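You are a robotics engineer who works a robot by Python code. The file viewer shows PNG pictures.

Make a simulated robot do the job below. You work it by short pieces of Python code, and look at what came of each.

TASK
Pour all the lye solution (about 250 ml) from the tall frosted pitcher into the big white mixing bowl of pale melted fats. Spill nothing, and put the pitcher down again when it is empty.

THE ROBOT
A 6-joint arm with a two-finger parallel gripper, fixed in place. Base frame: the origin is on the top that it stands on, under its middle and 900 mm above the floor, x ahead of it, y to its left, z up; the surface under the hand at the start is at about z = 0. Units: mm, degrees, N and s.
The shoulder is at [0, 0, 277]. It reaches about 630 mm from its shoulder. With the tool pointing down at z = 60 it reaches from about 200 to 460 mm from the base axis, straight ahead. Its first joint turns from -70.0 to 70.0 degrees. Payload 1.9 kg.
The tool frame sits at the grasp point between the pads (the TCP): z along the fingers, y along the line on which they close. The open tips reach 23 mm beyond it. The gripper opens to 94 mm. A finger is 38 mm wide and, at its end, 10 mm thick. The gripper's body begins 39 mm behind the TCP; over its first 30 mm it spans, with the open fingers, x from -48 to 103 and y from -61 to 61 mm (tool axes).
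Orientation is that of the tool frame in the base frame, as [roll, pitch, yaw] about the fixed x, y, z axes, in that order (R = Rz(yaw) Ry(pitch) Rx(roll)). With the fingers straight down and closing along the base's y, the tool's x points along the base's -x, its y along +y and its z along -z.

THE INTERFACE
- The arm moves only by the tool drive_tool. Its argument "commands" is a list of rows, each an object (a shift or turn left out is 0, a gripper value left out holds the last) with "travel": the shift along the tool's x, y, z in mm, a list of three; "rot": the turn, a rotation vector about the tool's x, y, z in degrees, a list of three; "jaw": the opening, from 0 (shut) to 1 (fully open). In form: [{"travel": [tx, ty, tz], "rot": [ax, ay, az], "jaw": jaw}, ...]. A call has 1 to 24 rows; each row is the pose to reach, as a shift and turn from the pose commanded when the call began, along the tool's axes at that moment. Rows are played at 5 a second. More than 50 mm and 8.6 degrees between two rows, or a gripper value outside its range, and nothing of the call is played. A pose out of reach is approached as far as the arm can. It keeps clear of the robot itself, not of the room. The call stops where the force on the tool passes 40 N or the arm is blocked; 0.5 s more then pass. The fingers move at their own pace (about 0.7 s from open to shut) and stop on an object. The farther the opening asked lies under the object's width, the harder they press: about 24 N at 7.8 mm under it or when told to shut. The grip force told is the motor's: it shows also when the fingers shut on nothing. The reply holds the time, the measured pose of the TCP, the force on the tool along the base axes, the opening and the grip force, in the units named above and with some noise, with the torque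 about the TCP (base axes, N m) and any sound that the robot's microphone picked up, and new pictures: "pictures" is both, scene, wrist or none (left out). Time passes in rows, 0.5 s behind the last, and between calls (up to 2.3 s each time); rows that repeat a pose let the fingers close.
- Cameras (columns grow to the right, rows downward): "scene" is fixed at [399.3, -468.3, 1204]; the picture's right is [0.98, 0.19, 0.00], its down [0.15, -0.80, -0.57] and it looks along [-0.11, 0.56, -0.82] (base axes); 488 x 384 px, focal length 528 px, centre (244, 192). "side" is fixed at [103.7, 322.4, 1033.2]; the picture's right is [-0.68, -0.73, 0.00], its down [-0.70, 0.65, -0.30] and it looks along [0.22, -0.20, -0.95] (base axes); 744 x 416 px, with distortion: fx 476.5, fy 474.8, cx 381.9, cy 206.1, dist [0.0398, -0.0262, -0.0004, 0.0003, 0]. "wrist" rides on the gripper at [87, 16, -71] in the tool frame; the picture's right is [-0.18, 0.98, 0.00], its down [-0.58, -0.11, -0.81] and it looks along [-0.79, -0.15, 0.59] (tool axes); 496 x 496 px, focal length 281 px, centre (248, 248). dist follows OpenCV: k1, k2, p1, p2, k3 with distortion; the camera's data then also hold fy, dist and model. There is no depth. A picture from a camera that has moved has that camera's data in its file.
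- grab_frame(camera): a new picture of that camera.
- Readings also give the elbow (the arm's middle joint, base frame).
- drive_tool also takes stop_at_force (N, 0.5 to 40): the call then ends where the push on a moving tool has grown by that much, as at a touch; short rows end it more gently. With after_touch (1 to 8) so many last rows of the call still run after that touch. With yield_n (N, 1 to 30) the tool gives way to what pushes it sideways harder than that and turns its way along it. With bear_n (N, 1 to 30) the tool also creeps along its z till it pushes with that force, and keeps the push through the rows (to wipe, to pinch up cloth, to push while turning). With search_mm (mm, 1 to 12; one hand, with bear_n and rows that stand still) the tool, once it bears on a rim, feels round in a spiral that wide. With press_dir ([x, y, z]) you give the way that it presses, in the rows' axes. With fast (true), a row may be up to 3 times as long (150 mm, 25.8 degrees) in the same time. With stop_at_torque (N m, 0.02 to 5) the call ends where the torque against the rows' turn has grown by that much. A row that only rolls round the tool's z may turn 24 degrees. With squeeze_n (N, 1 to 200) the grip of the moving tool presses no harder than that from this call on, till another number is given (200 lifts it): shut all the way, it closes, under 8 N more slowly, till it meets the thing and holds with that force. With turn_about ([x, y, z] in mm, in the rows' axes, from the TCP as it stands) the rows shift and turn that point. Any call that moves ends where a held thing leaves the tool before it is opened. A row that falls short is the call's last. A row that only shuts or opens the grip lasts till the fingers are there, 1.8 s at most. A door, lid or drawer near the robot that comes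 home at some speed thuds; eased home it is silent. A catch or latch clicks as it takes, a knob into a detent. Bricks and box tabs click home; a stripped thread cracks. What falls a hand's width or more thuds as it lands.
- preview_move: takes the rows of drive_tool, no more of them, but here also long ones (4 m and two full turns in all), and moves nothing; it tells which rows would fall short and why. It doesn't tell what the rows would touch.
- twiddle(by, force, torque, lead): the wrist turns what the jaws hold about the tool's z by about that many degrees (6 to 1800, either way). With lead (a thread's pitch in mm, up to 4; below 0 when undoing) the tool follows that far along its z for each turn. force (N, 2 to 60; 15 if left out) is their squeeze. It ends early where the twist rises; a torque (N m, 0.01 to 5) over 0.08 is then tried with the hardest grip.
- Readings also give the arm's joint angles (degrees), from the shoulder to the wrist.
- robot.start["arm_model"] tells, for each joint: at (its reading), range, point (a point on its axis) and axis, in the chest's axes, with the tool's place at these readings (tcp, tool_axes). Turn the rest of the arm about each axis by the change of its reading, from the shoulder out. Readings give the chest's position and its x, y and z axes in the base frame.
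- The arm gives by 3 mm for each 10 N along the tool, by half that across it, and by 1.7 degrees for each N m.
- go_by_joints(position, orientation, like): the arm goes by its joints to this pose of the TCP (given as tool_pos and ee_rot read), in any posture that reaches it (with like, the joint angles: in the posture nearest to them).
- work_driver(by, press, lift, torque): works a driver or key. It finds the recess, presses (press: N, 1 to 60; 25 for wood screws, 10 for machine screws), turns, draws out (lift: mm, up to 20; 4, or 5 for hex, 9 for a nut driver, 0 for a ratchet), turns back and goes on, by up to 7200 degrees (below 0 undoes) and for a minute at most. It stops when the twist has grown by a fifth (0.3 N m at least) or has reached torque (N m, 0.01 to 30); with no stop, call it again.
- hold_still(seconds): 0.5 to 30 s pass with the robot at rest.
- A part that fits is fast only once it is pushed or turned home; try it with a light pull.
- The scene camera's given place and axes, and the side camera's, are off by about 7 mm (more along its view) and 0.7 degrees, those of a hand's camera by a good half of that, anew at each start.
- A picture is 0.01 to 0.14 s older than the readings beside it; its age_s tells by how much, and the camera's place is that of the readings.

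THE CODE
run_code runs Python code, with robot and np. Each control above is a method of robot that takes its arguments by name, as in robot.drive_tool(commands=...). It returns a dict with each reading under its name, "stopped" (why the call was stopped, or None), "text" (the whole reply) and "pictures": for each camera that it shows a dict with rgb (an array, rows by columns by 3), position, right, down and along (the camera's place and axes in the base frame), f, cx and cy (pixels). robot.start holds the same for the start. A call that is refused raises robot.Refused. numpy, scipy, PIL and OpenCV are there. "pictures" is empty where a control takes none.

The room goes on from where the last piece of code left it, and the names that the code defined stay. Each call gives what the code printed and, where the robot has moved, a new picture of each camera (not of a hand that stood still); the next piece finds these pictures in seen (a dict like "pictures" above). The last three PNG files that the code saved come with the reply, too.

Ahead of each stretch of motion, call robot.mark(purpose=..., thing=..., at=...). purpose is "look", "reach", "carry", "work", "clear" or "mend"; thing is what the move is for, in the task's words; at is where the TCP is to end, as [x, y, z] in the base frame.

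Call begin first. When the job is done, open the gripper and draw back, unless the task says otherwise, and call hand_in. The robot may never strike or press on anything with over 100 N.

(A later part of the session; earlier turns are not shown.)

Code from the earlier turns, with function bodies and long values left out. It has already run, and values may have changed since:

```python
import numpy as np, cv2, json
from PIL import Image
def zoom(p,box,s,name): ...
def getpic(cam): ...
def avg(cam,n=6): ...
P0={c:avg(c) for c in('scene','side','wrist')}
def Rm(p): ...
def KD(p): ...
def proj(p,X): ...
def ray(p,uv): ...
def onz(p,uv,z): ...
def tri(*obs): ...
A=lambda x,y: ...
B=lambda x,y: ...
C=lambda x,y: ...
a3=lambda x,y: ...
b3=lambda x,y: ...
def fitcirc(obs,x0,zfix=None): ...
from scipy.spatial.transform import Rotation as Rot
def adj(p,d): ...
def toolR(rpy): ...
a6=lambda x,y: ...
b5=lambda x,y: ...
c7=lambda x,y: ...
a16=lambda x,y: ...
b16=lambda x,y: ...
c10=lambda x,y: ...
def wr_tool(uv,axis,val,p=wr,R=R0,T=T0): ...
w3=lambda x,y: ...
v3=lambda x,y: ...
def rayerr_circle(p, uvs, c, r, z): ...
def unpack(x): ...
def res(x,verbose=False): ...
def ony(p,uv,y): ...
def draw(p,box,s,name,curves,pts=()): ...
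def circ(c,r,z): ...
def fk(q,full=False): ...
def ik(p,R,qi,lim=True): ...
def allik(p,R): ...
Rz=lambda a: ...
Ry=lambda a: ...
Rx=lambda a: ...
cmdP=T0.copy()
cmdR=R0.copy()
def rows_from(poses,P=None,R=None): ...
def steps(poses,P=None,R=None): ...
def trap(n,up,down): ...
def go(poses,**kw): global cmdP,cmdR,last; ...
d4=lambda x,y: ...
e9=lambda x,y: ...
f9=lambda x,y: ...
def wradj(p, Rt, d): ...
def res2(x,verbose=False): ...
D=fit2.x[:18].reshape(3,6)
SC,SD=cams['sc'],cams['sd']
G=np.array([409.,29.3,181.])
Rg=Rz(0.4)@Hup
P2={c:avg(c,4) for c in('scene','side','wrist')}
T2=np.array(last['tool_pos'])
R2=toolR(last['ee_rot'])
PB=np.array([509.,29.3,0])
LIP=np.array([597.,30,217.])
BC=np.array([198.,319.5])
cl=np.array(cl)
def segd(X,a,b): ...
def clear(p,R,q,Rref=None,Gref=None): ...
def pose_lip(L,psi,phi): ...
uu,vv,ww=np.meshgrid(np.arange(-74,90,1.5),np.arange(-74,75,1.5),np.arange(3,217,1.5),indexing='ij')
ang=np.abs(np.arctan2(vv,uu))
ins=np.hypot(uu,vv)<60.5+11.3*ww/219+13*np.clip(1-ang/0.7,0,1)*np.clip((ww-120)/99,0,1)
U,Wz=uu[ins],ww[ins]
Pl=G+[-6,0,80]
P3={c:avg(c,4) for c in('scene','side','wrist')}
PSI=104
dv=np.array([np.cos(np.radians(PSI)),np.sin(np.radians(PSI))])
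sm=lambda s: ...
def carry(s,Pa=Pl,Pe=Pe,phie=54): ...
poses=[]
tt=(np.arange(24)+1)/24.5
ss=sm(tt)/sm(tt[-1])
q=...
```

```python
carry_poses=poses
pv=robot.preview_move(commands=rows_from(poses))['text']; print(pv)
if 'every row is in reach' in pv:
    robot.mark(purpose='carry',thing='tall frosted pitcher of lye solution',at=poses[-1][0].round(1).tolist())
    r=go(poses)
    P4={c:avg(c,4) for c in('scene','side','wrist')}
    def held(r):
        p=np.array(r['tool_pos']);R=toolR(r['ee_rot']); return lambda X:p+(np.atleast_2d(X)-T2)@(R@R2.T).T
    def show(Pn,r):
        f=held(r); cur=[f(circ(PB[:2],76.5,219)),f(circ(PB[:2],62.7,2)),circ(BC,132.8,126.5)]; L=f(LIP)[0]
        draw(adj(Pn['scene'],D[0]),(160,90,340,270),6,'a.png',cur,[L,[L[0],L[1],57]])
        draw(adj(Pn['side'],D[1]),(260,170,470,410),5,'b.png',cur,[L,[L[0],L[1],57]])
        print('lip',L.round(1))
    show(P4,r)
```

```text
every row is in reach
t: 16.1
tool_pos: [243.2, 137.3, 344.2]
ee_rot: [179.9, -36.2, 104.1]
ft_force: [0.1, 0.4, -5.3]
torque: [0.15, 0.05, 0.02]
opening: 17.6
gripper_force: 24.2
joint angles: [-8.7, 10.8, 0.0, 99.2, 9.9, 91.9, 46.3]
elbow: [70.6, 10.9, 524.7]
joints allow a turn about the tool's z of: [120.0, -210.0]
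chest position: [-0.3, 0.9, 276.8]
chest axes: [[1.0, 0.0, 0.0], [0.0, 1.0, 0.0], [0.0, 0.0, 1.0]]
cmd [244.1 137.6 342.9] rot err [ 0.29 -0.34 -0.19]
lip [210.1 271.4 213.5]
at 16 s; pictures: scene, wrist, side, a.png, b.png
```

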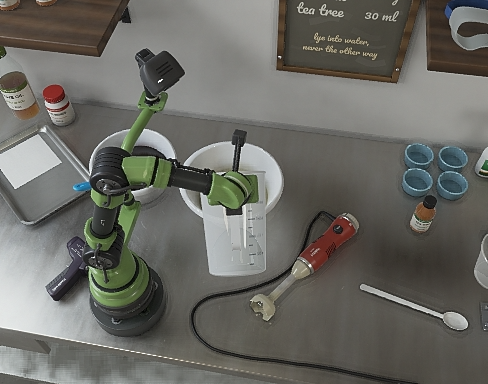

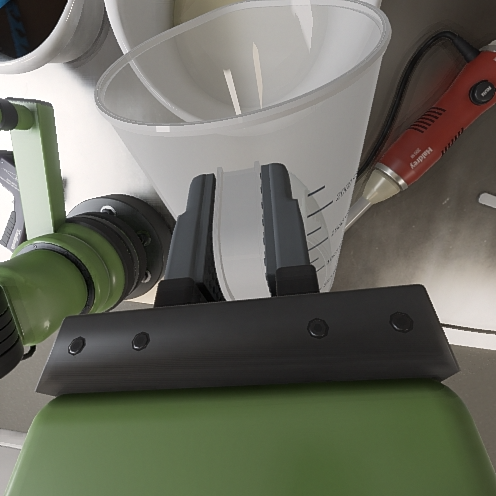

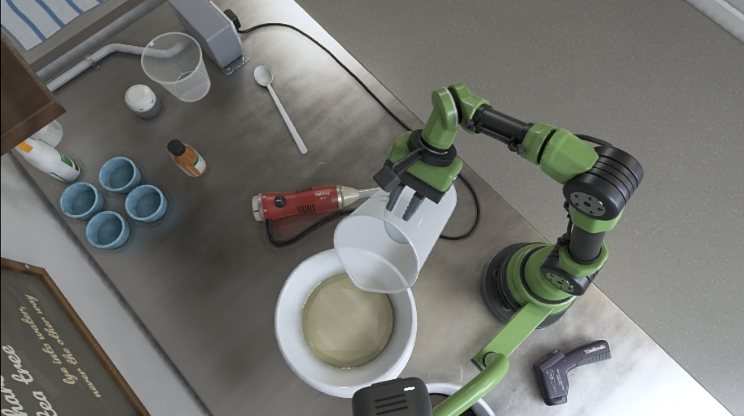

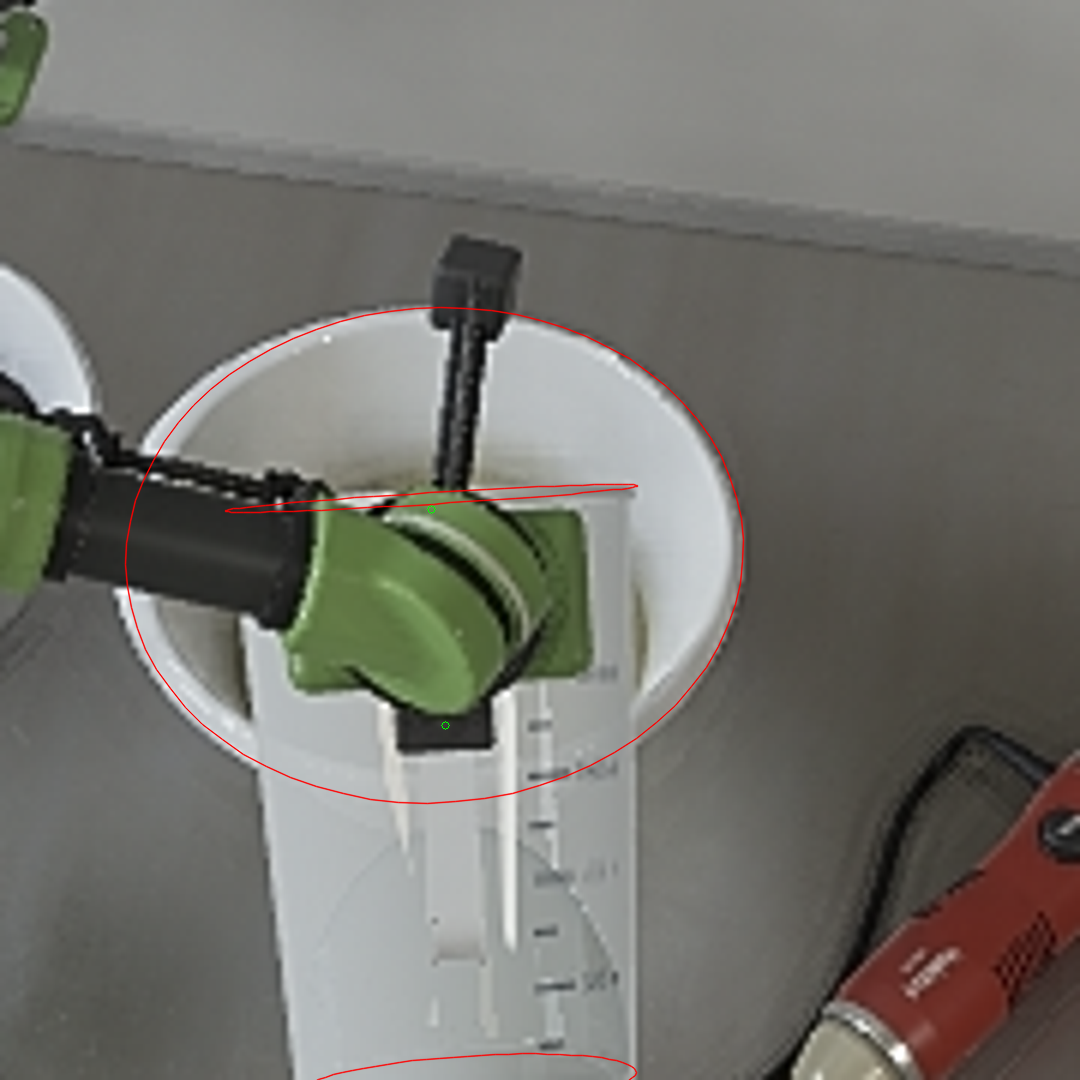

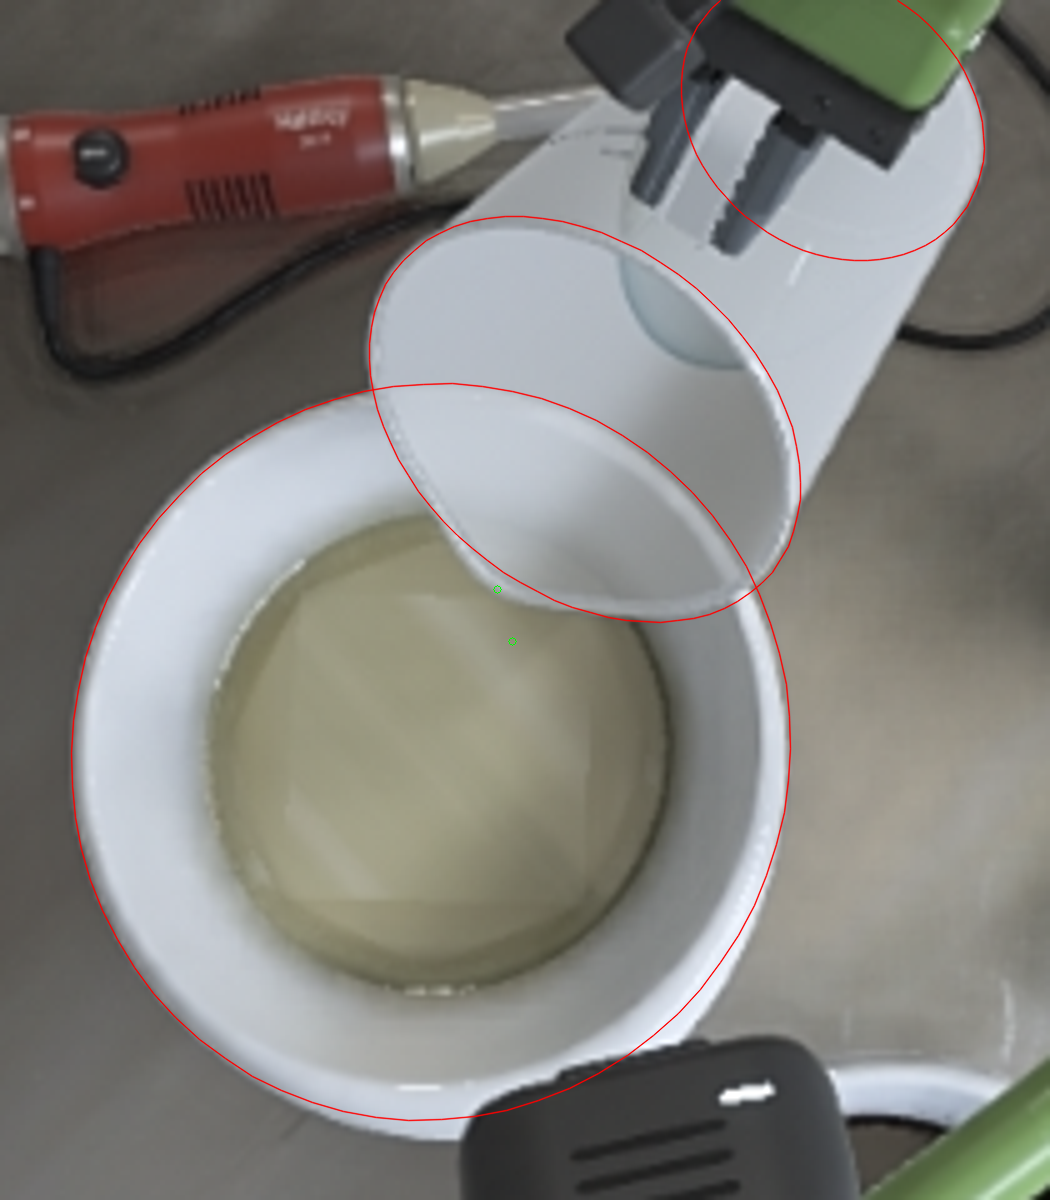

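```python
from scipy.interpolate import PchipInterpolator as PI_
kp=[54,62,70,80,90,97,104]
fb=PI_(kp,[48,44,40,38,38,40,42]); fz=PI_(kp,[212,188,168,153,143,140,140])
pp=lambda phi:pose_lip(np.r_[BC-float(fb(phi))*dv,float(fz(phi))],PSI,phi)
v1=np.array([.5,1.1,1.7,2.1,2.2,2.1,1.9,1.6,1.3,1.0,.7,.5]); ph1=54+np.cumsum(v1)
v2=0.42+0.55*(np.arange(24)/23)**2; ph2=ph1[-1]+np.cumsum(v2)
v3=np.array([1.0,1.3,1.6,1.9,2.0,2.0,2.0,1.8,1.5,1.1,.6]); ph3=ph2[-1]+np.cumsum(v3)
print(ph1.round(1),ph2.round(1),ph3.round(1))
segs=[[pp(a) for a in ph] for ph in(ph1,ph2,ph3)]
pv=robot.preview_move(commands=rows_from([pp(a) for a in np.linspace(56,ph3[-1],24)]))['text']; print(pv)
if 'every row is in reach' in pv:
    robot.mark(purpose='work',thing='pour the lye solution into the big white mixing bowl',at=segs[-1][-1][0].round(1).tolist())
    for sg in segs:
        r=go(sg)
        if r['stopped']: break
    r2=robot.hold_still(seconds=2.5); print(r2['text'])
    P5={c:avg(c,3) for c in('scene','side','wrist')}
    zoom(P5['side'],(260,200,470,410),5,'a.png'); zoom(P5['wrist'],(70,0,410,320),3,'b.png'); zoom(P5['scene'],(160,90,340,290),5,'c.png')
```

```text
[54.5 55.6 57.3 59.4 61.6 63.7 65.6 67.2 68.5 69.5 70.2 70.7] [71.1 71.5 72.  72.4 72.8 73.3 73.7 74.2 74.7 75.2 75.7 76.3 76.8 77.4
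 78.1 78.7 79.4 80.1 80.9 81.7 82.5 83.4 84.3 85.3] [ 86.3  87.6  89.2  91.1  93.1  95.1  97.1  98.9 100.4 101.5 102.1]
every row is in reach
t: 19.0
tool_pos: [231.6, 187.2, 333.4]
ee_rot: [-179.7, -19.6, 103.9]
ft_force: [-0.7, 0.3, -5.0]
torque: [0.28, 0.09, 0.0]
opening: 17.6
gripper_force: 23.8
joint angles: [-28.4, 12.2, 0.0, 93.8, -3.8, 83.4, 74.3]
elbow: [67.1, 37.0, 524.4]
joints allow a turn about the tool's z of: [90.0, -240.0]
chest position: [-0.3, 0.9, 276.8]
chest axes: [[1.0, 0.0, 0.0], [0.0, 1.0, 0.0], [0.0, 0.0, 1.0]]
cmd [231.6 187.8 332.2] rot err [ 0.31 -0.02 -0.13]
t: 24.5
tool_pos: [220.3, 232.6, 332.6]
ee_rot: [-179.6, -4.7, 103.8]
ft_force: [-0.5, 0.2, -3.1]
torque: [0.24, 0.06, 0.0]
opening: 17.6
gripper_force: 24.5
joint angles: [-44.4, 19.9, 0.0, 80.4, -23.4, 92.7, 92.0]
elbow: [77.1, 75.4, 510.3]
joints allow a turn about the tool's z of: [80.0, -260.0]
chest position: [-0.3, 0.9, 276.8]
chest axes: [[1.0, 0.0, 0.0], [0.0, 1.0, 0.0], [0.0, 0.0, 1.0]]
cmd [220.3 233.  331.3] rot err [-0.02 -0.01 -0.2 ]
t: 27.2
tool_pos: [208.0, 283.7, 331.2]
ee_rot: [-179.6, 11.9, 103.9]
ft_force: [0.3, -0.4, -2.1]
torque: [0.14, 0.06, 0.0]
opening: 17.6
gripper_force: 24.3
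joint angles: [-57.6, 36.6, 0.0, 53.1, -50.8, 122.6, 90.7]
elbow: [91.1, 148.5, 467.5]
joints allow a turn about the tool's z of: [80.0, -260.0]
chest position: [-0.3, 0.9, 276.8]
chest axes: [[1.0, 0.0, 0.0], [0.0, 1.0, 0.0], [0.0, 0.0, 1.0]]
cmd [207.7 283.5 331.4] rot err [ 0.17  0.04 -0.1 ]
t: 29.9
tool_pos: [208.0, 283.8, 331.2]
ee_rot: [-179.6, 11.9, 103.9]
ft_force: [0.8, -1.0, -2.0]
mean force: [0.06, 0.01, -1.58]
torque: [0.17, 0.05, -0.01]
opening: 17.6
gripper_force: 23.6
joint angles: [-57.6, 36.6, 0.0, 53.1, -50.8, 122.6, 90.7]
elbow: [91.1, 148.5, 467.5]
chest position: [-0.3, 0.9, 276.8]
chest axes: [[1.0, 0.0, 0.0], [0.0, 1.0, 0.0], [0.0, 0.0, 1.0]]
at 30 s; pictures: scene, wrist, side, a.png, b.png, c.png
```

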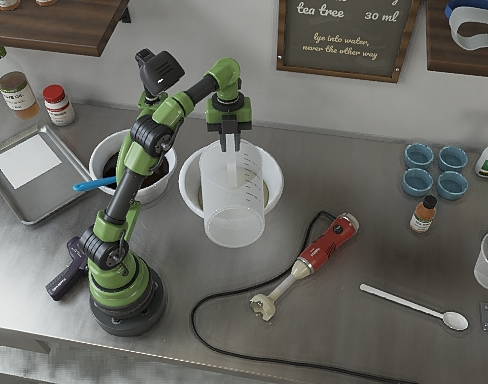

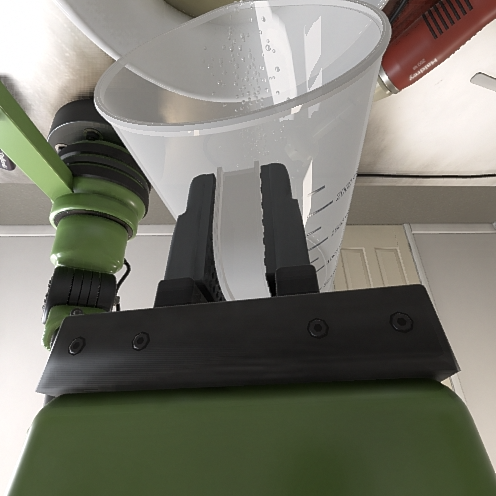

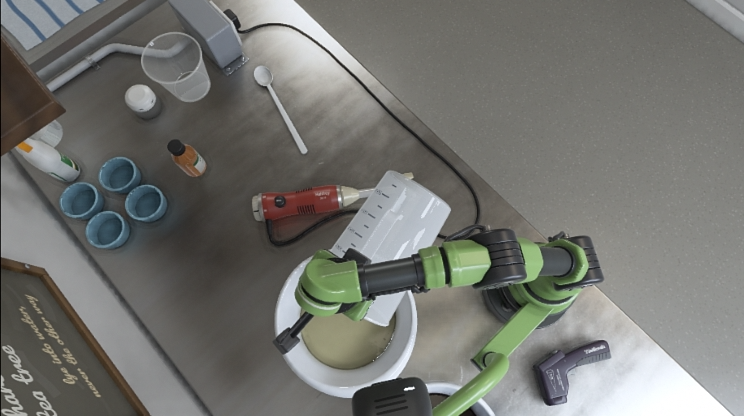

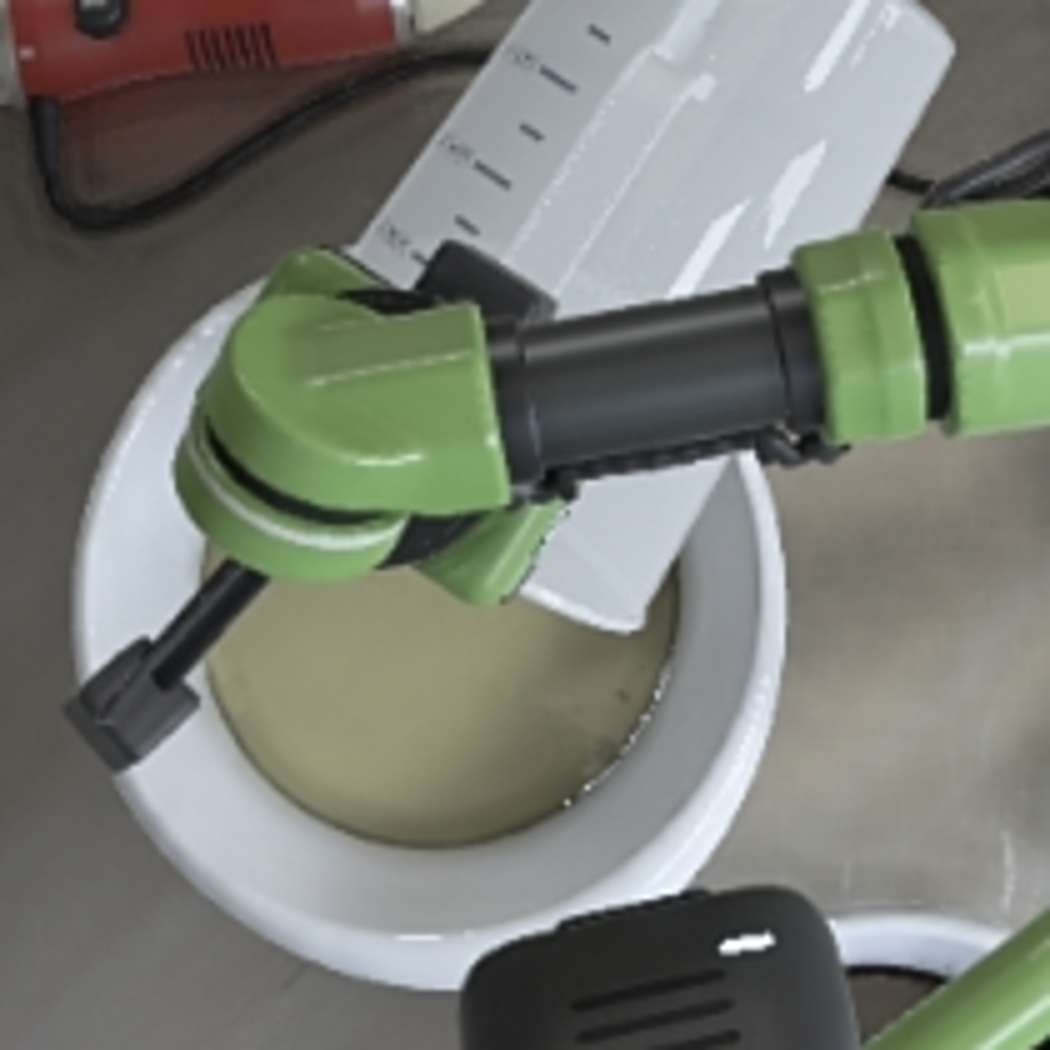

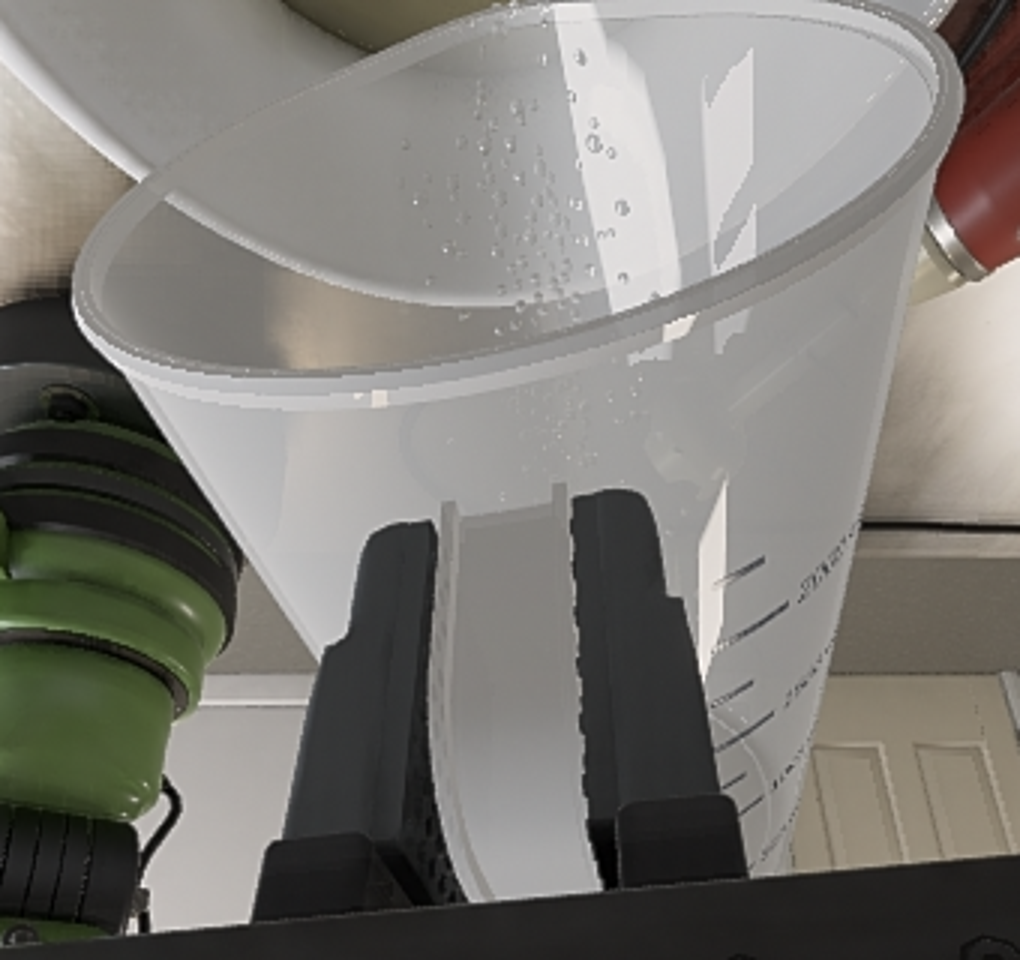

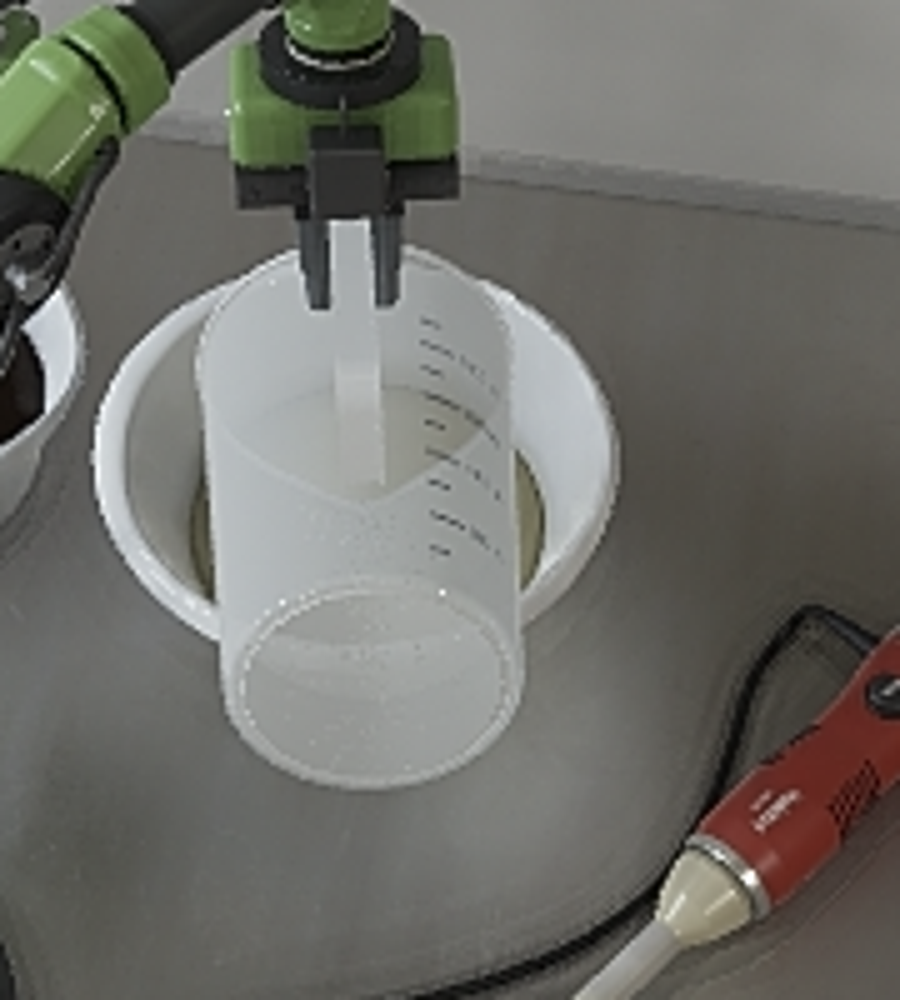

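```python
from scipy.ndimage import gaussian_filter1d
pr=[np.r_[pp(a)[0],PSI,a] for a in np.linspace(ph3[-1],54,100)]
for s in np.linspace(1,0,250)[1:]:
    p,R,psi,phi=carry(s,Pa=G+[-2,0,72]); pr.append(np.r_[p,psi,phi])
for s in np.linspace(0,1,60)[1:]: pr.append(np.r_[G+[-2*(1-s),0,72-60*s],0,0])
pr=np.array(pr); n=40
pad=np.r_[2*pr[0]-pr[n:0:-1],pr,2*pr[-1]-pr[-2:-n-2:-1]]; prs=gaussian_filter1d(pad,14,axis=0)[n:-n]
prs[:,3]=np.clip(prs[:,3],0,None); prs[:,4]=np.clip(prs[:,4],0,None)
mk=lambda v:(v[:3].copy(),Rz(v[3])@Ry(v[4])@Rg)
dense=[mk(v) for v in prs]; 
cost=np.r_[0,np.cumsum([np.hypot(np.degrees(Rot.from_matrix(a[1].T@b[1]).magnitude())/8.5,np.linalg.norm(a[0]-b[0])/60) for a,b in zip(dense[:-1],dense[1:])])]
print(cost[-1])
tp=trap(24,2,3)
poses=[mk(np.array([np.interp(t*cost[-1],cost,prs[:,k]) for k in range(5)])) for t in tp]
q=np.array([-57.6,36.6,53.1,-50.8,122.6,90.7])
for p,R in poses:
    q,e=ik(p,R,q); L=p+R@Rg.T@(LIP-G); print(p.round(0),'tilt',round(np.degrees(np.arccos(min(1,(R@Rg.T)[2,2])))),'lip',L.round(0),round(np.linalg.norm(L[:2]-BC)),q.round(0),round(e,1),clear(p,R,q))
print(steps(poses).T)
```

```text
23.010236218155036
[210. 275. 331.] tilt 99 lip [208. 280. 140.] 41 [-56.  33.  59. -45. 116.  93.] 0.0 {'bowl': 42, 'rob': 128, 'head': 85, 'blend': 148, 'zmin': 138}
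[214. 259. 331.] tilt 94 lip [207. 281. 141.] 39 [-52.  27.  69. -36. 105.  95.] 0.0 {'bowl': 36, 'rob': 133, 'head': 99, 'blend': 129, 'zmin': 140}
[220. 233. 331.] tilt 85 lip [207. 283. 147.] 38 [-44.  20.  80. -23.  93.  92.] 0.0 {'bowl': 30, 'rob': 132, 'head': 116, 'blend': 105, 'zmin': 146}
[227. 208. 332.] tilt 77 lip [207. 282. 157.] 38 [-36.  15.  89. -12.  86.  84.] 0.0 {'bowl': 27, 'rob': 132, 'head': 139, 'blend': 85, 'zmin': 133}
[233. 182. 334.] tilt 69 lip [208. 280. 172.] 40 [-26.  12.  95.  -2.  84.  71.] 0.0 {'bowl': 29, 'rob': 131, 'head': 150, 'blend': 71, 'zmin': 117}
[239. 157. 338.] tilt 61 lip [209. 277. 192.] 43 [-17.  11.  98.   6.  86.  58.] 0.0 {'bowl': 34, 'rob': 131, 'head': 155, 'blend': 64, 'zmin': 107}
[244. 136. 341.] tilt 52 lip [211. 276. 215.] 45 [ -8.  11. 101.  12.  91.  45.] 0.0 {'bowl': 39, 'rob': 130, 'head': 156, 'blend': 64, 'zmin': 102}
[248. 118. 342.] tilt 44 lip [217. 276. 239.] 47 [  0.  12. 103.  17.  96.  35.] 0.0 {'bowl': 38, 'rob': 129, 'head': 154, 'blend': 66, 'zmin': 99}
[253. 102. 341.] tilt 35 lip [227. 275. 262.] 53 [  7.  15. 106.  21. 101.  25.] 0.0 {'bowl': 35, 'rob': 131, 'head': 153, 'blend': 68, 'zmin': 99}
[259.  87. 339.] tilt 27 lip [244. 270. 285.] 68 [ 13.  18. 109.  25. 105.  17.] 0.0 {'bowl': 30, 'rob': 138, 'head': 157, 'blend': 70, 'zmin': 103}
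[268.  73. 335.] tilt 20 lip [268. 262. 304.] 91 [ 17.  21. 111.  29. 108.  11.] 0.0 {'bowl': 26, 'rob': 147, 'head': 167, 'blend': 70, 'zmin': 109}
[277.  61. 330.] tilt 14 lip [299. 251. 320.] 122 [ 21.  23. 115.  35. 108.   6.] 0.0 {'bowl': 26, 'rob': 147, 'head': 186, 'blend': 67, 'zmin': 115}
[288.  51. 324.] tilt 9 lip [334. 237. 331.] 159 [ 24.  25. 118.  42. 107.   1.] 0.0 {'bowl': 32, 'rob': 147, 'head': 210, 'blend': 65, 'zmin': 120}
[300.  44. 318.] tilt 5 lip [371. 220. 336.] 199 [ 25.  27. 122.  51. 105.  -3.] 0.0 {'bowl': 44, 'rob': 148, 'head': 236, 'blend': 62, 'zmin': 123}
[312.  38. 311.] tilt 3 lip [408. 201. 338.] 241 [ 25.  28. 126.  61. 103.  -7.] 0.0 {'bowl': 64, 'rob': 149, 'head': 264, 'blend': 61, 'zmin': 122}
[325.  33. 303.] tilt 1 lip [444. 180. 336.] 283 [ 24.  30. 130.  73. 101. -12.] 0.0 {'bowl': 87, 'rob': 149, 'head': 293, 'blend': 57, 'zmin': 119}
[338.  30. 296.] tilt 0 lip [478. 156. 330.] 324 [ 21.  31. 134.  85. 100. -17.] 0.0 {'bowl': 113, 'rob': 149, 'head': 322, 'blend': 52, 'zmin': 114}
[352.  28. 287.] tilt 0 lip [509. 132. 323.] 363 [ 17.  33. 136.  98. 100. -22.] 0.0 {'bowl': 139, 'rob': 149, 'head': 342, 'blend': 45, 'zmin': 106}
[366.  27. 279.] tilt 0 lip [537. 106. 315.] 401 [ 11.  34. 137. 113. 100. -26.] 0.0 {'bowl': 164, 'rob': 149, 'head': 348, 'blend': 44, 'zmin': 98}
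[380.  27. 270.] tilt 0 lip [561.  79. 306.] 436 [  5.  37. 137. 128. 101. -29.] 0.0 {'bowl': 187, 'rob': 149, 'head': 356, 'blend': 51, 'zmin': 89}
[395.  28. 258.] tilt 0 lip [582.  51. 294.] 468 [ -2.  40. 134. 143. 102. -31.] 0.0 {'bowl': 209, 'rob': 149, 'head': 350, 'blend': 62, 'zmin': 77}
[406.  29. 240.] tilt 0 lip [594.  33. 276.] 489 [ -6.  46. 130. 152. 104. -33.] 0.0 {'bowl': 223, 'rob': 149, 'head': 349, 'blend': 68, 'zmin': 59}
[408.  29. 209.] tilt 0 lip [596.  30. 245.] 493 [ -7.  53. 127. 150. 110. -36.] 0.0 {'bowl': 224, 'rob': 148, 'head': 363, 'blend': 67, 'zmin': 28}
[409.  29. 193.] tilt 0 lip [597.  30. 229.] 493 [ -7.  57. 126. 149. 114. -37.] 0.0 {'bowl': 224, 'rob': 148, 'head': 371, 'blend': 66, 'zmin': 12}
[[ 8.5 17.1 26.  26.4 26.5 25.7 22.3 18.1 16.7 16.6 16.5 16.2 15.8 15.5
  15.4 15.5 15.7 16.  16.4 17.  18.7 21.4 30.7 16.1]
 [ 2.8  5.6  8.3  8.3  8.3  8.3  8.5  8.7  8.8  8.8  8.8  8.8  8.8  8.8
   8.8  8.8  8.8  8.8  8.8  8.8  8.7  6.   0.9  0. ]]
at 30 s; pictures: none, as the robot has not moved
```

```python
segA=[pp(ph3[-1]+(54-ph3[-1])*t) for t in trap(9,2,2)]
p2=pr[99:]; pad=np.r_[2*p2[0]-p2[n:0:-1],p2,2*p2[-1]-p2[-2:-n-2:-1]]; ps2=gaussian_filter1d(pad,14,axis=0)[n:-n]
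ps2[:,3:]=np.clip(ps2[:,3:],0,None); dense=[mk(v) for v in ps2]
cost=np.r_[0,np.cumsum([np.hypot(np.degrees(Rot.from_matrix(a[1].T@b[1]).magnitude())/8.5,np.linalg.norm(a[0]-b[0])/32) for a,b in zip(dense[:-1],dense[1:])])]
segB=[mk(np.array([np.interp(t*cost[-1],cost,ps2[:,k]) for k in range(5)])) for t in trap(24,2,3)]
sA=steps(segA); sB=steps(segB,*segA[-1]); print(sA.max(0),sB.T)
q=np.array([-9,11,99,10,92,47.]); mins=[]
for p,R in segB:
    q,e=ik(p,R,q); c=clear(p,R,q); mins.append([c['bowl'],c['blend'],c['zmin'],-e])
print(np.min(mins,0),segB[-1][0])
if max(sA[:,1].max(),sB[:,1].max())<8.6 and np.min(mins,0)[0]>20:
    robot.mark(purpose='carry',thing='empty frosted pitcher',at=G.tolist())
    r=go(segA)
    if not r['stopped']: r=go(segB)
    P6={c:avg(c,3) for c in('scene','side','wrist')}
    zoom(np.hstack([P2['wrist']['rgb'][:320,70:410],P6['wrist']['rgb'][:320,70:410]]),(0,0,680,320),2.5,'a.png')
    zoom(P6['scene'],(160,120,420,370),4.5,'b.png')
```

```text
[22.6  6.9] [[ 4.1  8.2 12.4 12.5 12.6 12.6 12.5 12.3 12.1 11.9 11.9 11.9 11.9 12.
  12.1 12.3 12.5 12.8 13.4 14.8 21.3 21.  14.1  7. ]
 [ 2.2  4.5  6.7  6.7  6.7  6.7  6.7  6.7  6.7  6.8  6.8  6.8  6.8  6.8
   6.7  6.7  6.7  6.6  6.6  6.3  4.5  0.5  0.   0. ]]
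[ 2.5000000e+01  4.4000000e+01  1.2000000e+01 -7.4149601e-05] [408.99950705  29.3        193.01478846]
t: 32.2
tool_pos: [246.0, 136.5, 341.8]
ee_rot: [179.8, -35.6, 104.4]
ft_force: [-0.1, -0.7, -1.1]
torque: [0.01, -0.04, -0.05]
opening: 17.6
gripper_force: 23.8
joint angles: [-9.0, 11.2, 0.0, 99.1, 9.5, 91.4, 46.5]
elbow: [73.7, 10.4, 526.3]
joints allow a turn about the tool's z of: [120.0, -210.0]
chest position: [-0.3, 0.9, 276.8]
chest axes: [[1.0, 0.0, 0.0], [0.0, 1.0, 0.0], [0.0, 0.0, 1.0]]
cmd [244.1 137.6 342.9] rot err [-0.27 -0.57  0.05]
t: 38.0
tool_pos: [409.5, 29.3, 192.7]
ee_rot: [146.1, -89.9, 34.4]
ft_force: [0.3, 0.4, -1.6]
torque: [0.02, 0.16, -0.02]
opening: 17.6
gripper_force: 23.8
joint angles: [-6.4, 57.1, 0.0, 125.7, 148.7, 113.4, -37.1]
elbow: [231.1, 26.6, 397.7]
joints allow a turn about the tool's z of: [210.0, -130.0]
chest position: [-0.3, 0.9, 276.8]
chest axes: [[1.0, 0.0, 0.0], [0.0, 1.0, 0.0], [0.0, 0.0, 1.0]]
cmd [409.   29.3 193. ] rot err [-0.06  0.08  0.1 ]
at 39 s; pictures: scene, wrist, side, a.png, b.png
```

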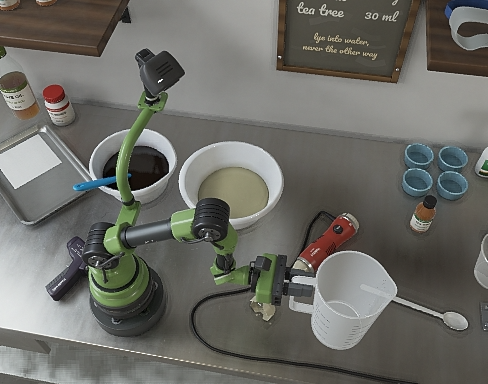

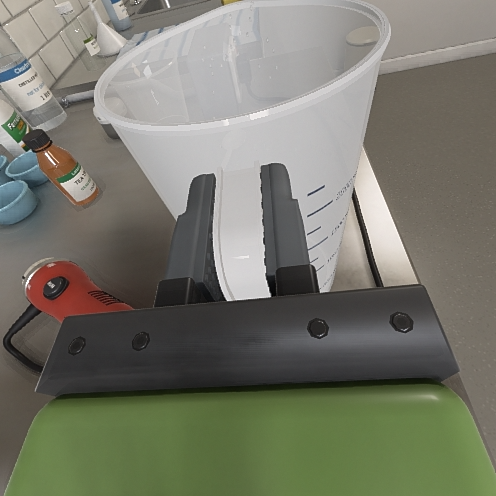

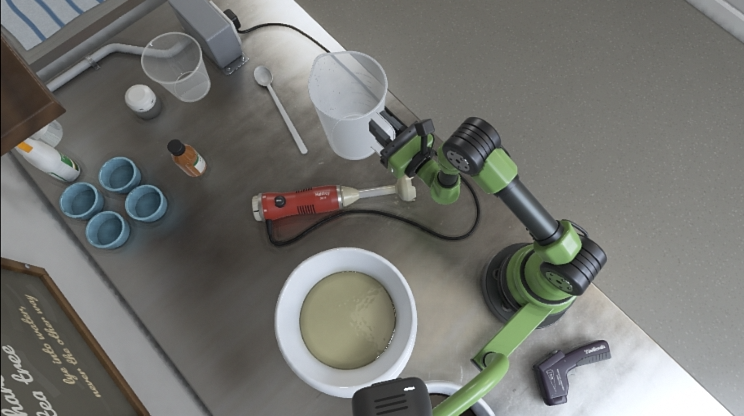

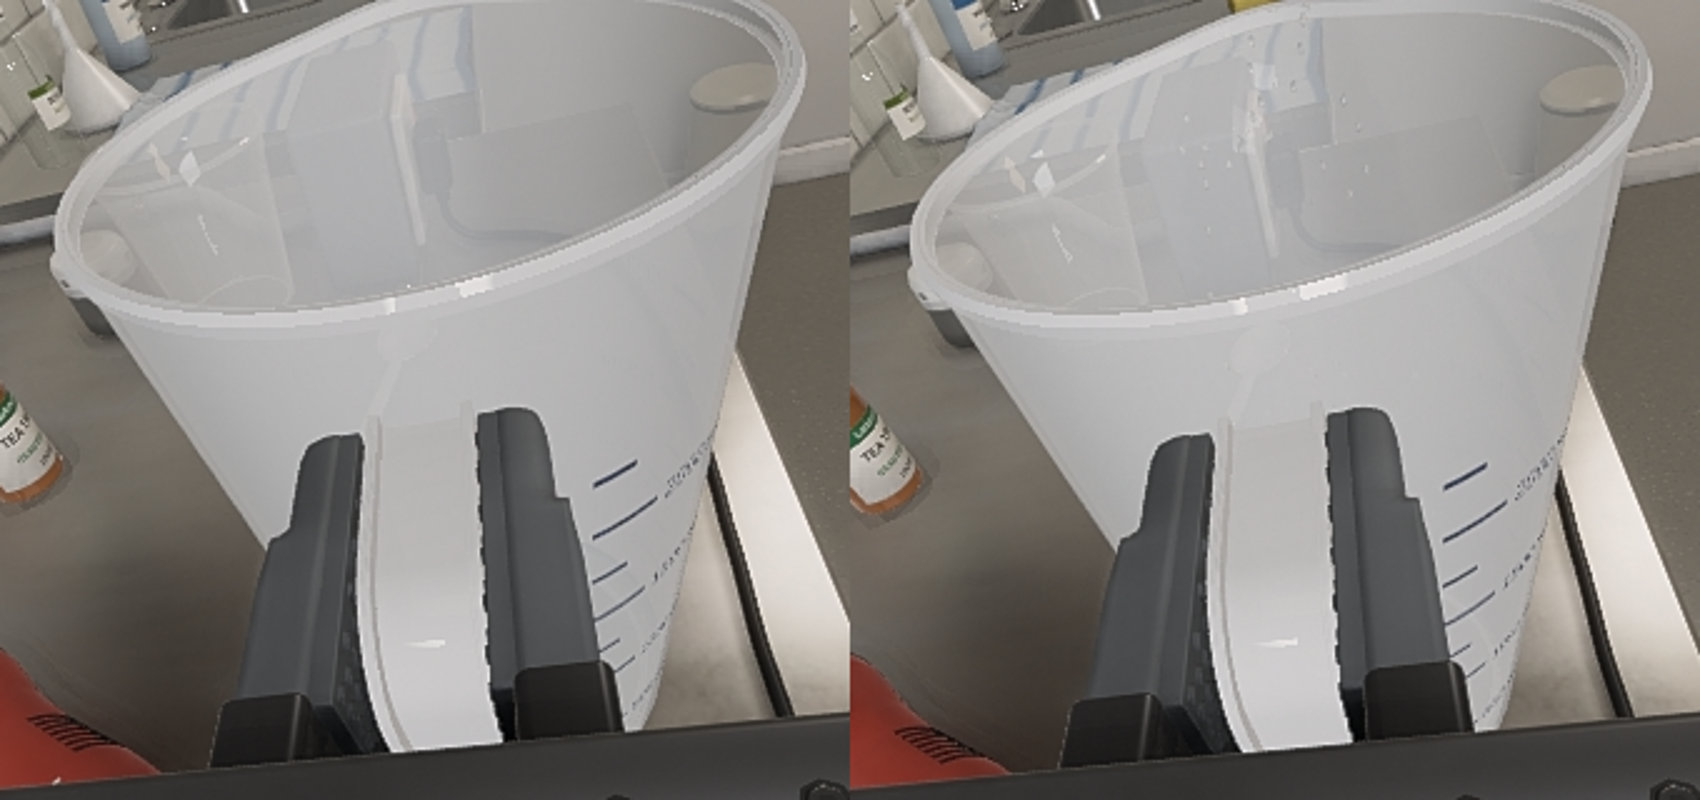

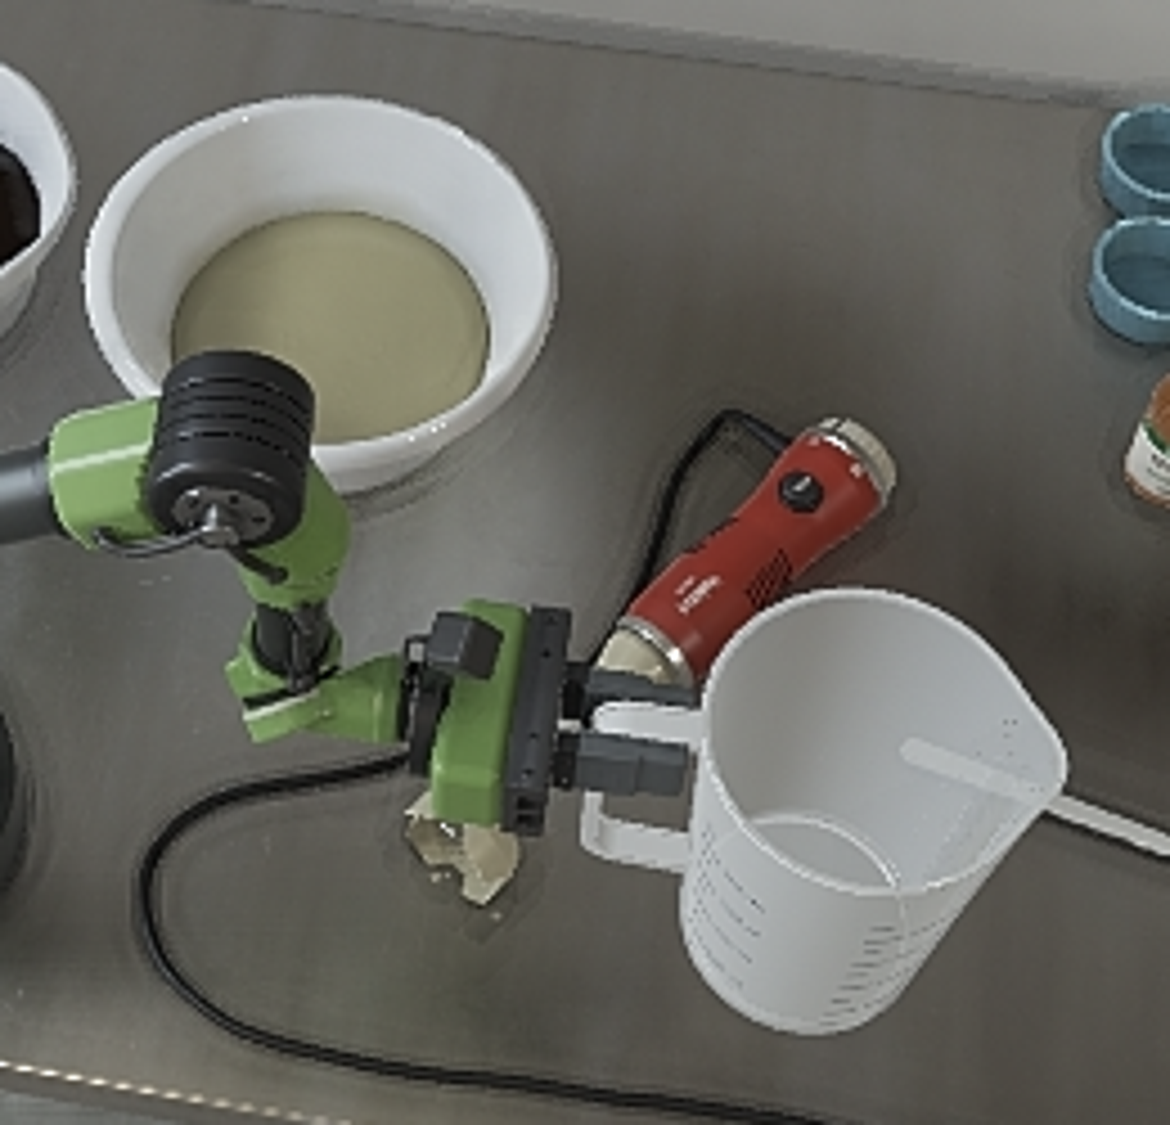

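```python
robot.mark(purpose='carry',thing='empty frosted pitcher',at=G.tolist())
r=go([(np.array([409,29.3,z]),Rg) for z in(189.5,186.5,184.5,183,181.8,180.8,180)],stop_at_force=2.5)
```

```text
t: 41.0
tool_pos: [409.3, 27.6, 184.7]
ee_rot: [6.0, -89.6, 174.4]
ft_force: [0.3, 0.3, -2.5]
torque: [0.02, 0.06, 0.02]
opening: 17.6
gripper_force: 24.0
joint angles: [-6.4, 59.5, 0.0, 124.6, 147.4, 116.0, -38.3]
elbow: [228.3, 26.6, 385.6]
joints allow a turn about the tool's z of: [210.0, -130.0]
chest position: [-0.3, 0.9, 276.8]
chest axes: [[1.0, 0.0, 0.0], [0.0, 1.0, 0.0], [0.0, 0.0, 1.0]]
stopped in row 7: the force on the tool changed by as much as was asked; the commanded pose now lies on the row's line, as far along as the tool got
cmd [409.3  27.6 184.7] rot err [0. 0. 0.]
at 41 s; pictures: scene, wrist, side
```

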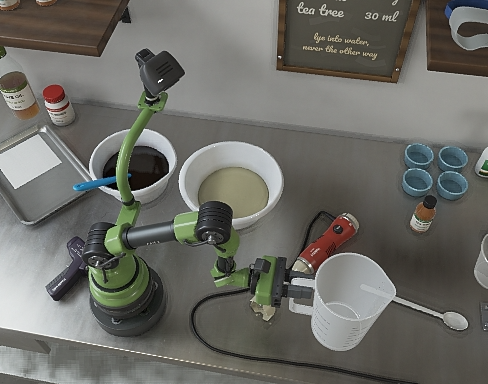

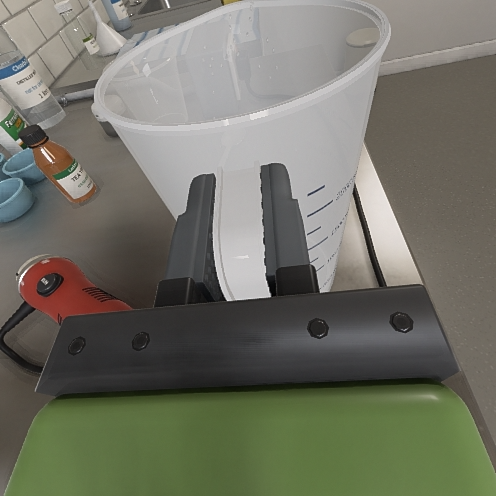

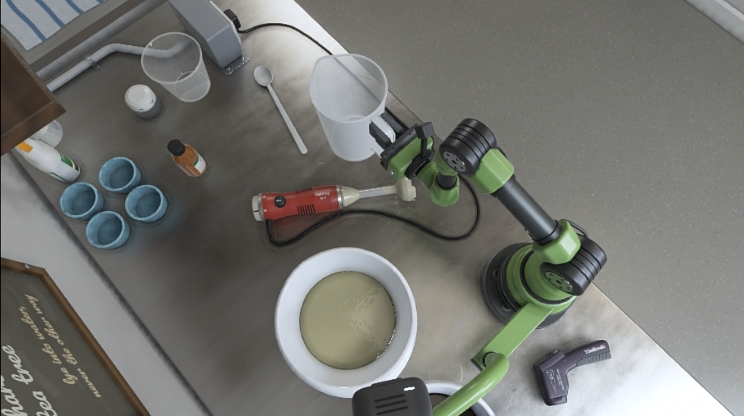

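```python
Pa=cmdP+[0,0,-1.5]; Ra=cmdR.copy(); Pz=np.array([338,29,285.]); Pc=np.array([362,28.5,195.])
poses=[(Pa,Ra,0.0),(Pa,Ra,0.55)]; q=np.array([-6.4,59.5,124.6,147.4,116,-38.3])
for s in trap(9,3,3):
    p=(1-s)**2*Pa+2*s*(1-s)*Pc+s*s*Pz; R=Ry(28*s)@Ra; q,e=ik(p,R,q); poses.append((p,R,min(1,0.6+s*0.7))); print(p.round(0),q.round(0),round(e,1),'tip',(p+R@[19,0,23]).round(0))
pv=robot.preview_move(commands=rows_from(poses))['text']; print(pv)
if 'every row is in reach' in pv:
    robot.mark(purpose='clear',thing='empty frosted pitcher',at=Pz.tolist())
    r=go(poses)
    P7={c:avg(c,5) for c in('scene','side','wrist')}
    zoom(P7['scene'],(0,100,488,384),3,'a.png'); zoom(P7['side'],(200,30,560,416),3,'b.png')
    dif=np.abs(P7['side']['rgb'].astype(int)-P0['side']['rgb']).max(2); Image.fromarray(np.clip(dif*5,0,255).astype(np.uint8)).resize((1488,832)).save('c.png')
    print(np.round([onz(SD,b5(*u),65)[0] for u in[(183,470),(648,480)]],0))
```

```text
[405.  28. 184.] [ -6.  59. 126. 148. 115. -38.] 0.0 tip [429.  28. 203.]
[398.  28. 187.] [ -7.  56. 129. 149. 113. -36.] 0.0 tip [422.  28. 205.]
[387.  28. 194.] [ -7.  52. 134. 152. 108. -34.] 0.0 tip [412.  28. 210.]
[374.  28. 207.] [ -7.  45. 138. 157.  98. -30.] 0.0 tip [400.  28. 221.]
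[362.  29. 224.] [ -8.  36. 142. 163.  85. -25.] 0.0 tip [389.  29. 236.]
[351.  29. 245.] [ -6.  27. 144. 164.  71. -20.] 7.2 tip [380.  29. 255.]
[344.  29. 264.] [ -4.  19. 144. 164.  58. -14.] 13.7 tip [373.  29. 272.]
[340.  29. 278.] [ -2.  13. 142. 164.  46.  -8.] 16.9 tip [369.  29. 284.]
[338.  29. 285.] [ -2.  11. 141. 164.  40.  -5.] 17.9 tip [367.  29. 291.]
would fall short: row 8, 9, 10, 11 (row 8: joint 4 at its end (1 is at the shoulder); short by 18.0 mm and 4.0 degrees; no clear posture reaches the last pose from here; it does with the tool turned by [7.0, 0.0, 13.0] degrees about the base axes)
at 42 s; pictures: scene, wrist, side
```

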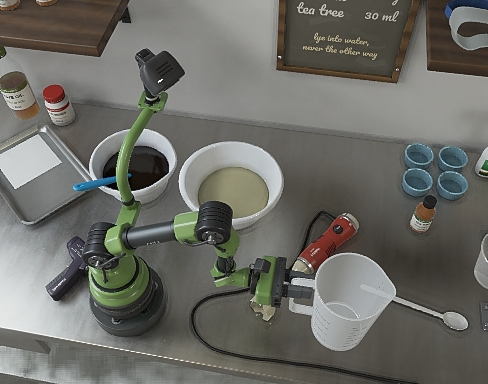

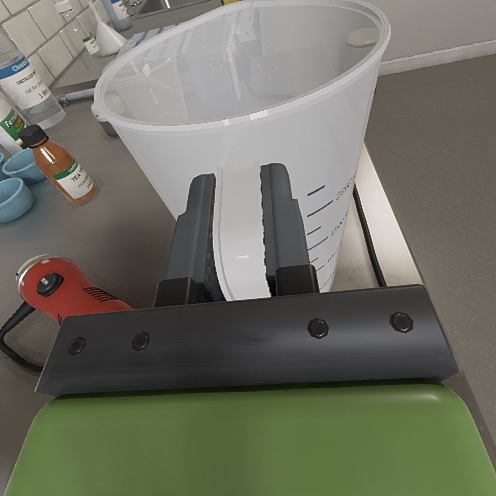

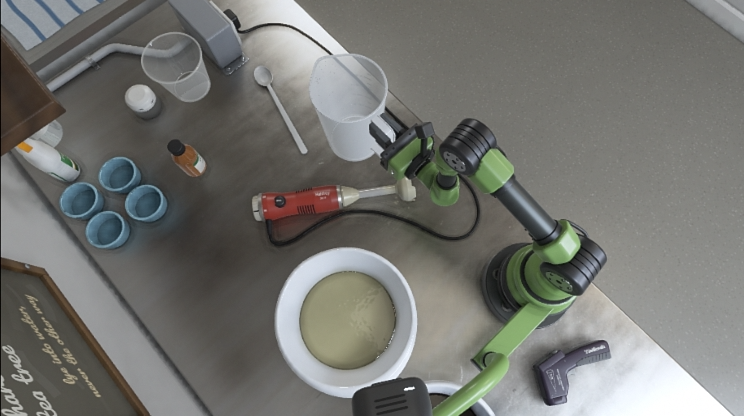

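```python
Pz=np.array([338,70,290.]); Pc=np.array([362,28.5,195.])
poses=[(Pa,Ra,0.0),(Pa,Ra,0.55)]; q=np.array([-6.4,59.5,124.6,147.4,116,-38.3])
for s in trap(9,3,3):
    p=(1-s)**2*Pa+2*s*(1-s)*Pc+s*s*Pz; R=Rz(22*s**1.6)@Ry(22*s)@Ra; q,e=ik(p,R,q); poses.append((p,R,min(1,0.6+s*0.7))); print(p.round(0),q.round(0),round(e,1),'tips',(p+R@[-19,35,23]).round(0),(p+R@[-19,-35,23]).round(0))
pv=robot.preview_move(commands=rows_from(poses))['text']; print(pv)
if 'every row is in reach' in pv:
    robot.mark(purpose='clear',thing='empty frosted pitcher',at=Pz.tolist())
    r=go(poses)
    P7={c:avg(c,5) for c in('scene','side','wrist')}
    zoom(P7['scene'],(0,100,488,384),3,'a.png'); zoom(P7['side'],(200,30,560,416),3,'b.png')
    dif=np.abs(P7['side']['rgb'].astype(int)-P0['side']['rgb']).max(2); Image.fromarray(np.clip(dif*5,0,255).astype(np.uint8)).resize((1488,832)).save('c.png')
```

```text
[405.  28. 184.] [ -6.  59. 126. 147. 116. -38.] 0.0 tips [429.  -7. 165.] [428.  63. 165.]
[398.  28. 187.] [ -6.  57. 129. 147. 114. -37.] 0.0 tips [421.  -6. 168.] [419.  64. 168.]
[387.  31. 194.] [ -6.  53. 133. 147. 111. -36.] 0.0 tips [410.  -3. 173.] [407.  67. 173.]
[374.  35. 207.] [ -5.  47. 138. 147. 104. -33.] 0.0 tips [397.   3. 185.] [390.  72. 185.]
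[362.  42. 225.] [ -4.  38. 142. 147.  93. -28.] 0.0 tips [386.  11. 202.] [374.  80. 202.]
[351.  52. 248.] [ -4.  29. 144. 147.  78. -21.] 0.0 tips [376.  22. 223.] [359.  90. 223.]
[344.  60. 268.] [ -3.  21. 143. 145.  65. -13.] 0.0 tips [370.  32. 242.] [348.  98. 242.]
[340.  67. 282.] [ -3.  16. 141. 142.  56.  -6.] 0.0 tips [366.  39. 256.] [341. 105. 256.]
[338.  70. 290.] [ -3.  13. 140. 140.  51.  -1.] 0.0 tips [365.  43. 264.] [338. 108. 264.]
every row is in reach
t: 44.5
tool_pos: [339.7, 70.6, 287.9]
ee_rot: [-178.9, -68.2, 21.1]
ft_force: [0.0, 0.5, 0.2]
torque: [0.0, -0.01, -0.02]
opening: 93.7
gripper_force: 0.0
joint angles: [-3.6, 13.8, 0.0, 140.0, 141.1, 50.9, -1.1]
elbow: [85.1, 4.0, 520.8]
joints allow a turn about the tool's z of: [170.0, -170.0]
chest position: [-0.3, 0.9, 276.8]
chest axes: [[1.0, 0.0, 0.0], [0.0, 1.0, 0.0], [0.0, 0.0, 1.0]]
cmd [338.  70. 290.] rot err [ 0.2   0.29 -0.26]
at 45 s; pictures: scene, wrist, side, a.png, b.png, c.png
```

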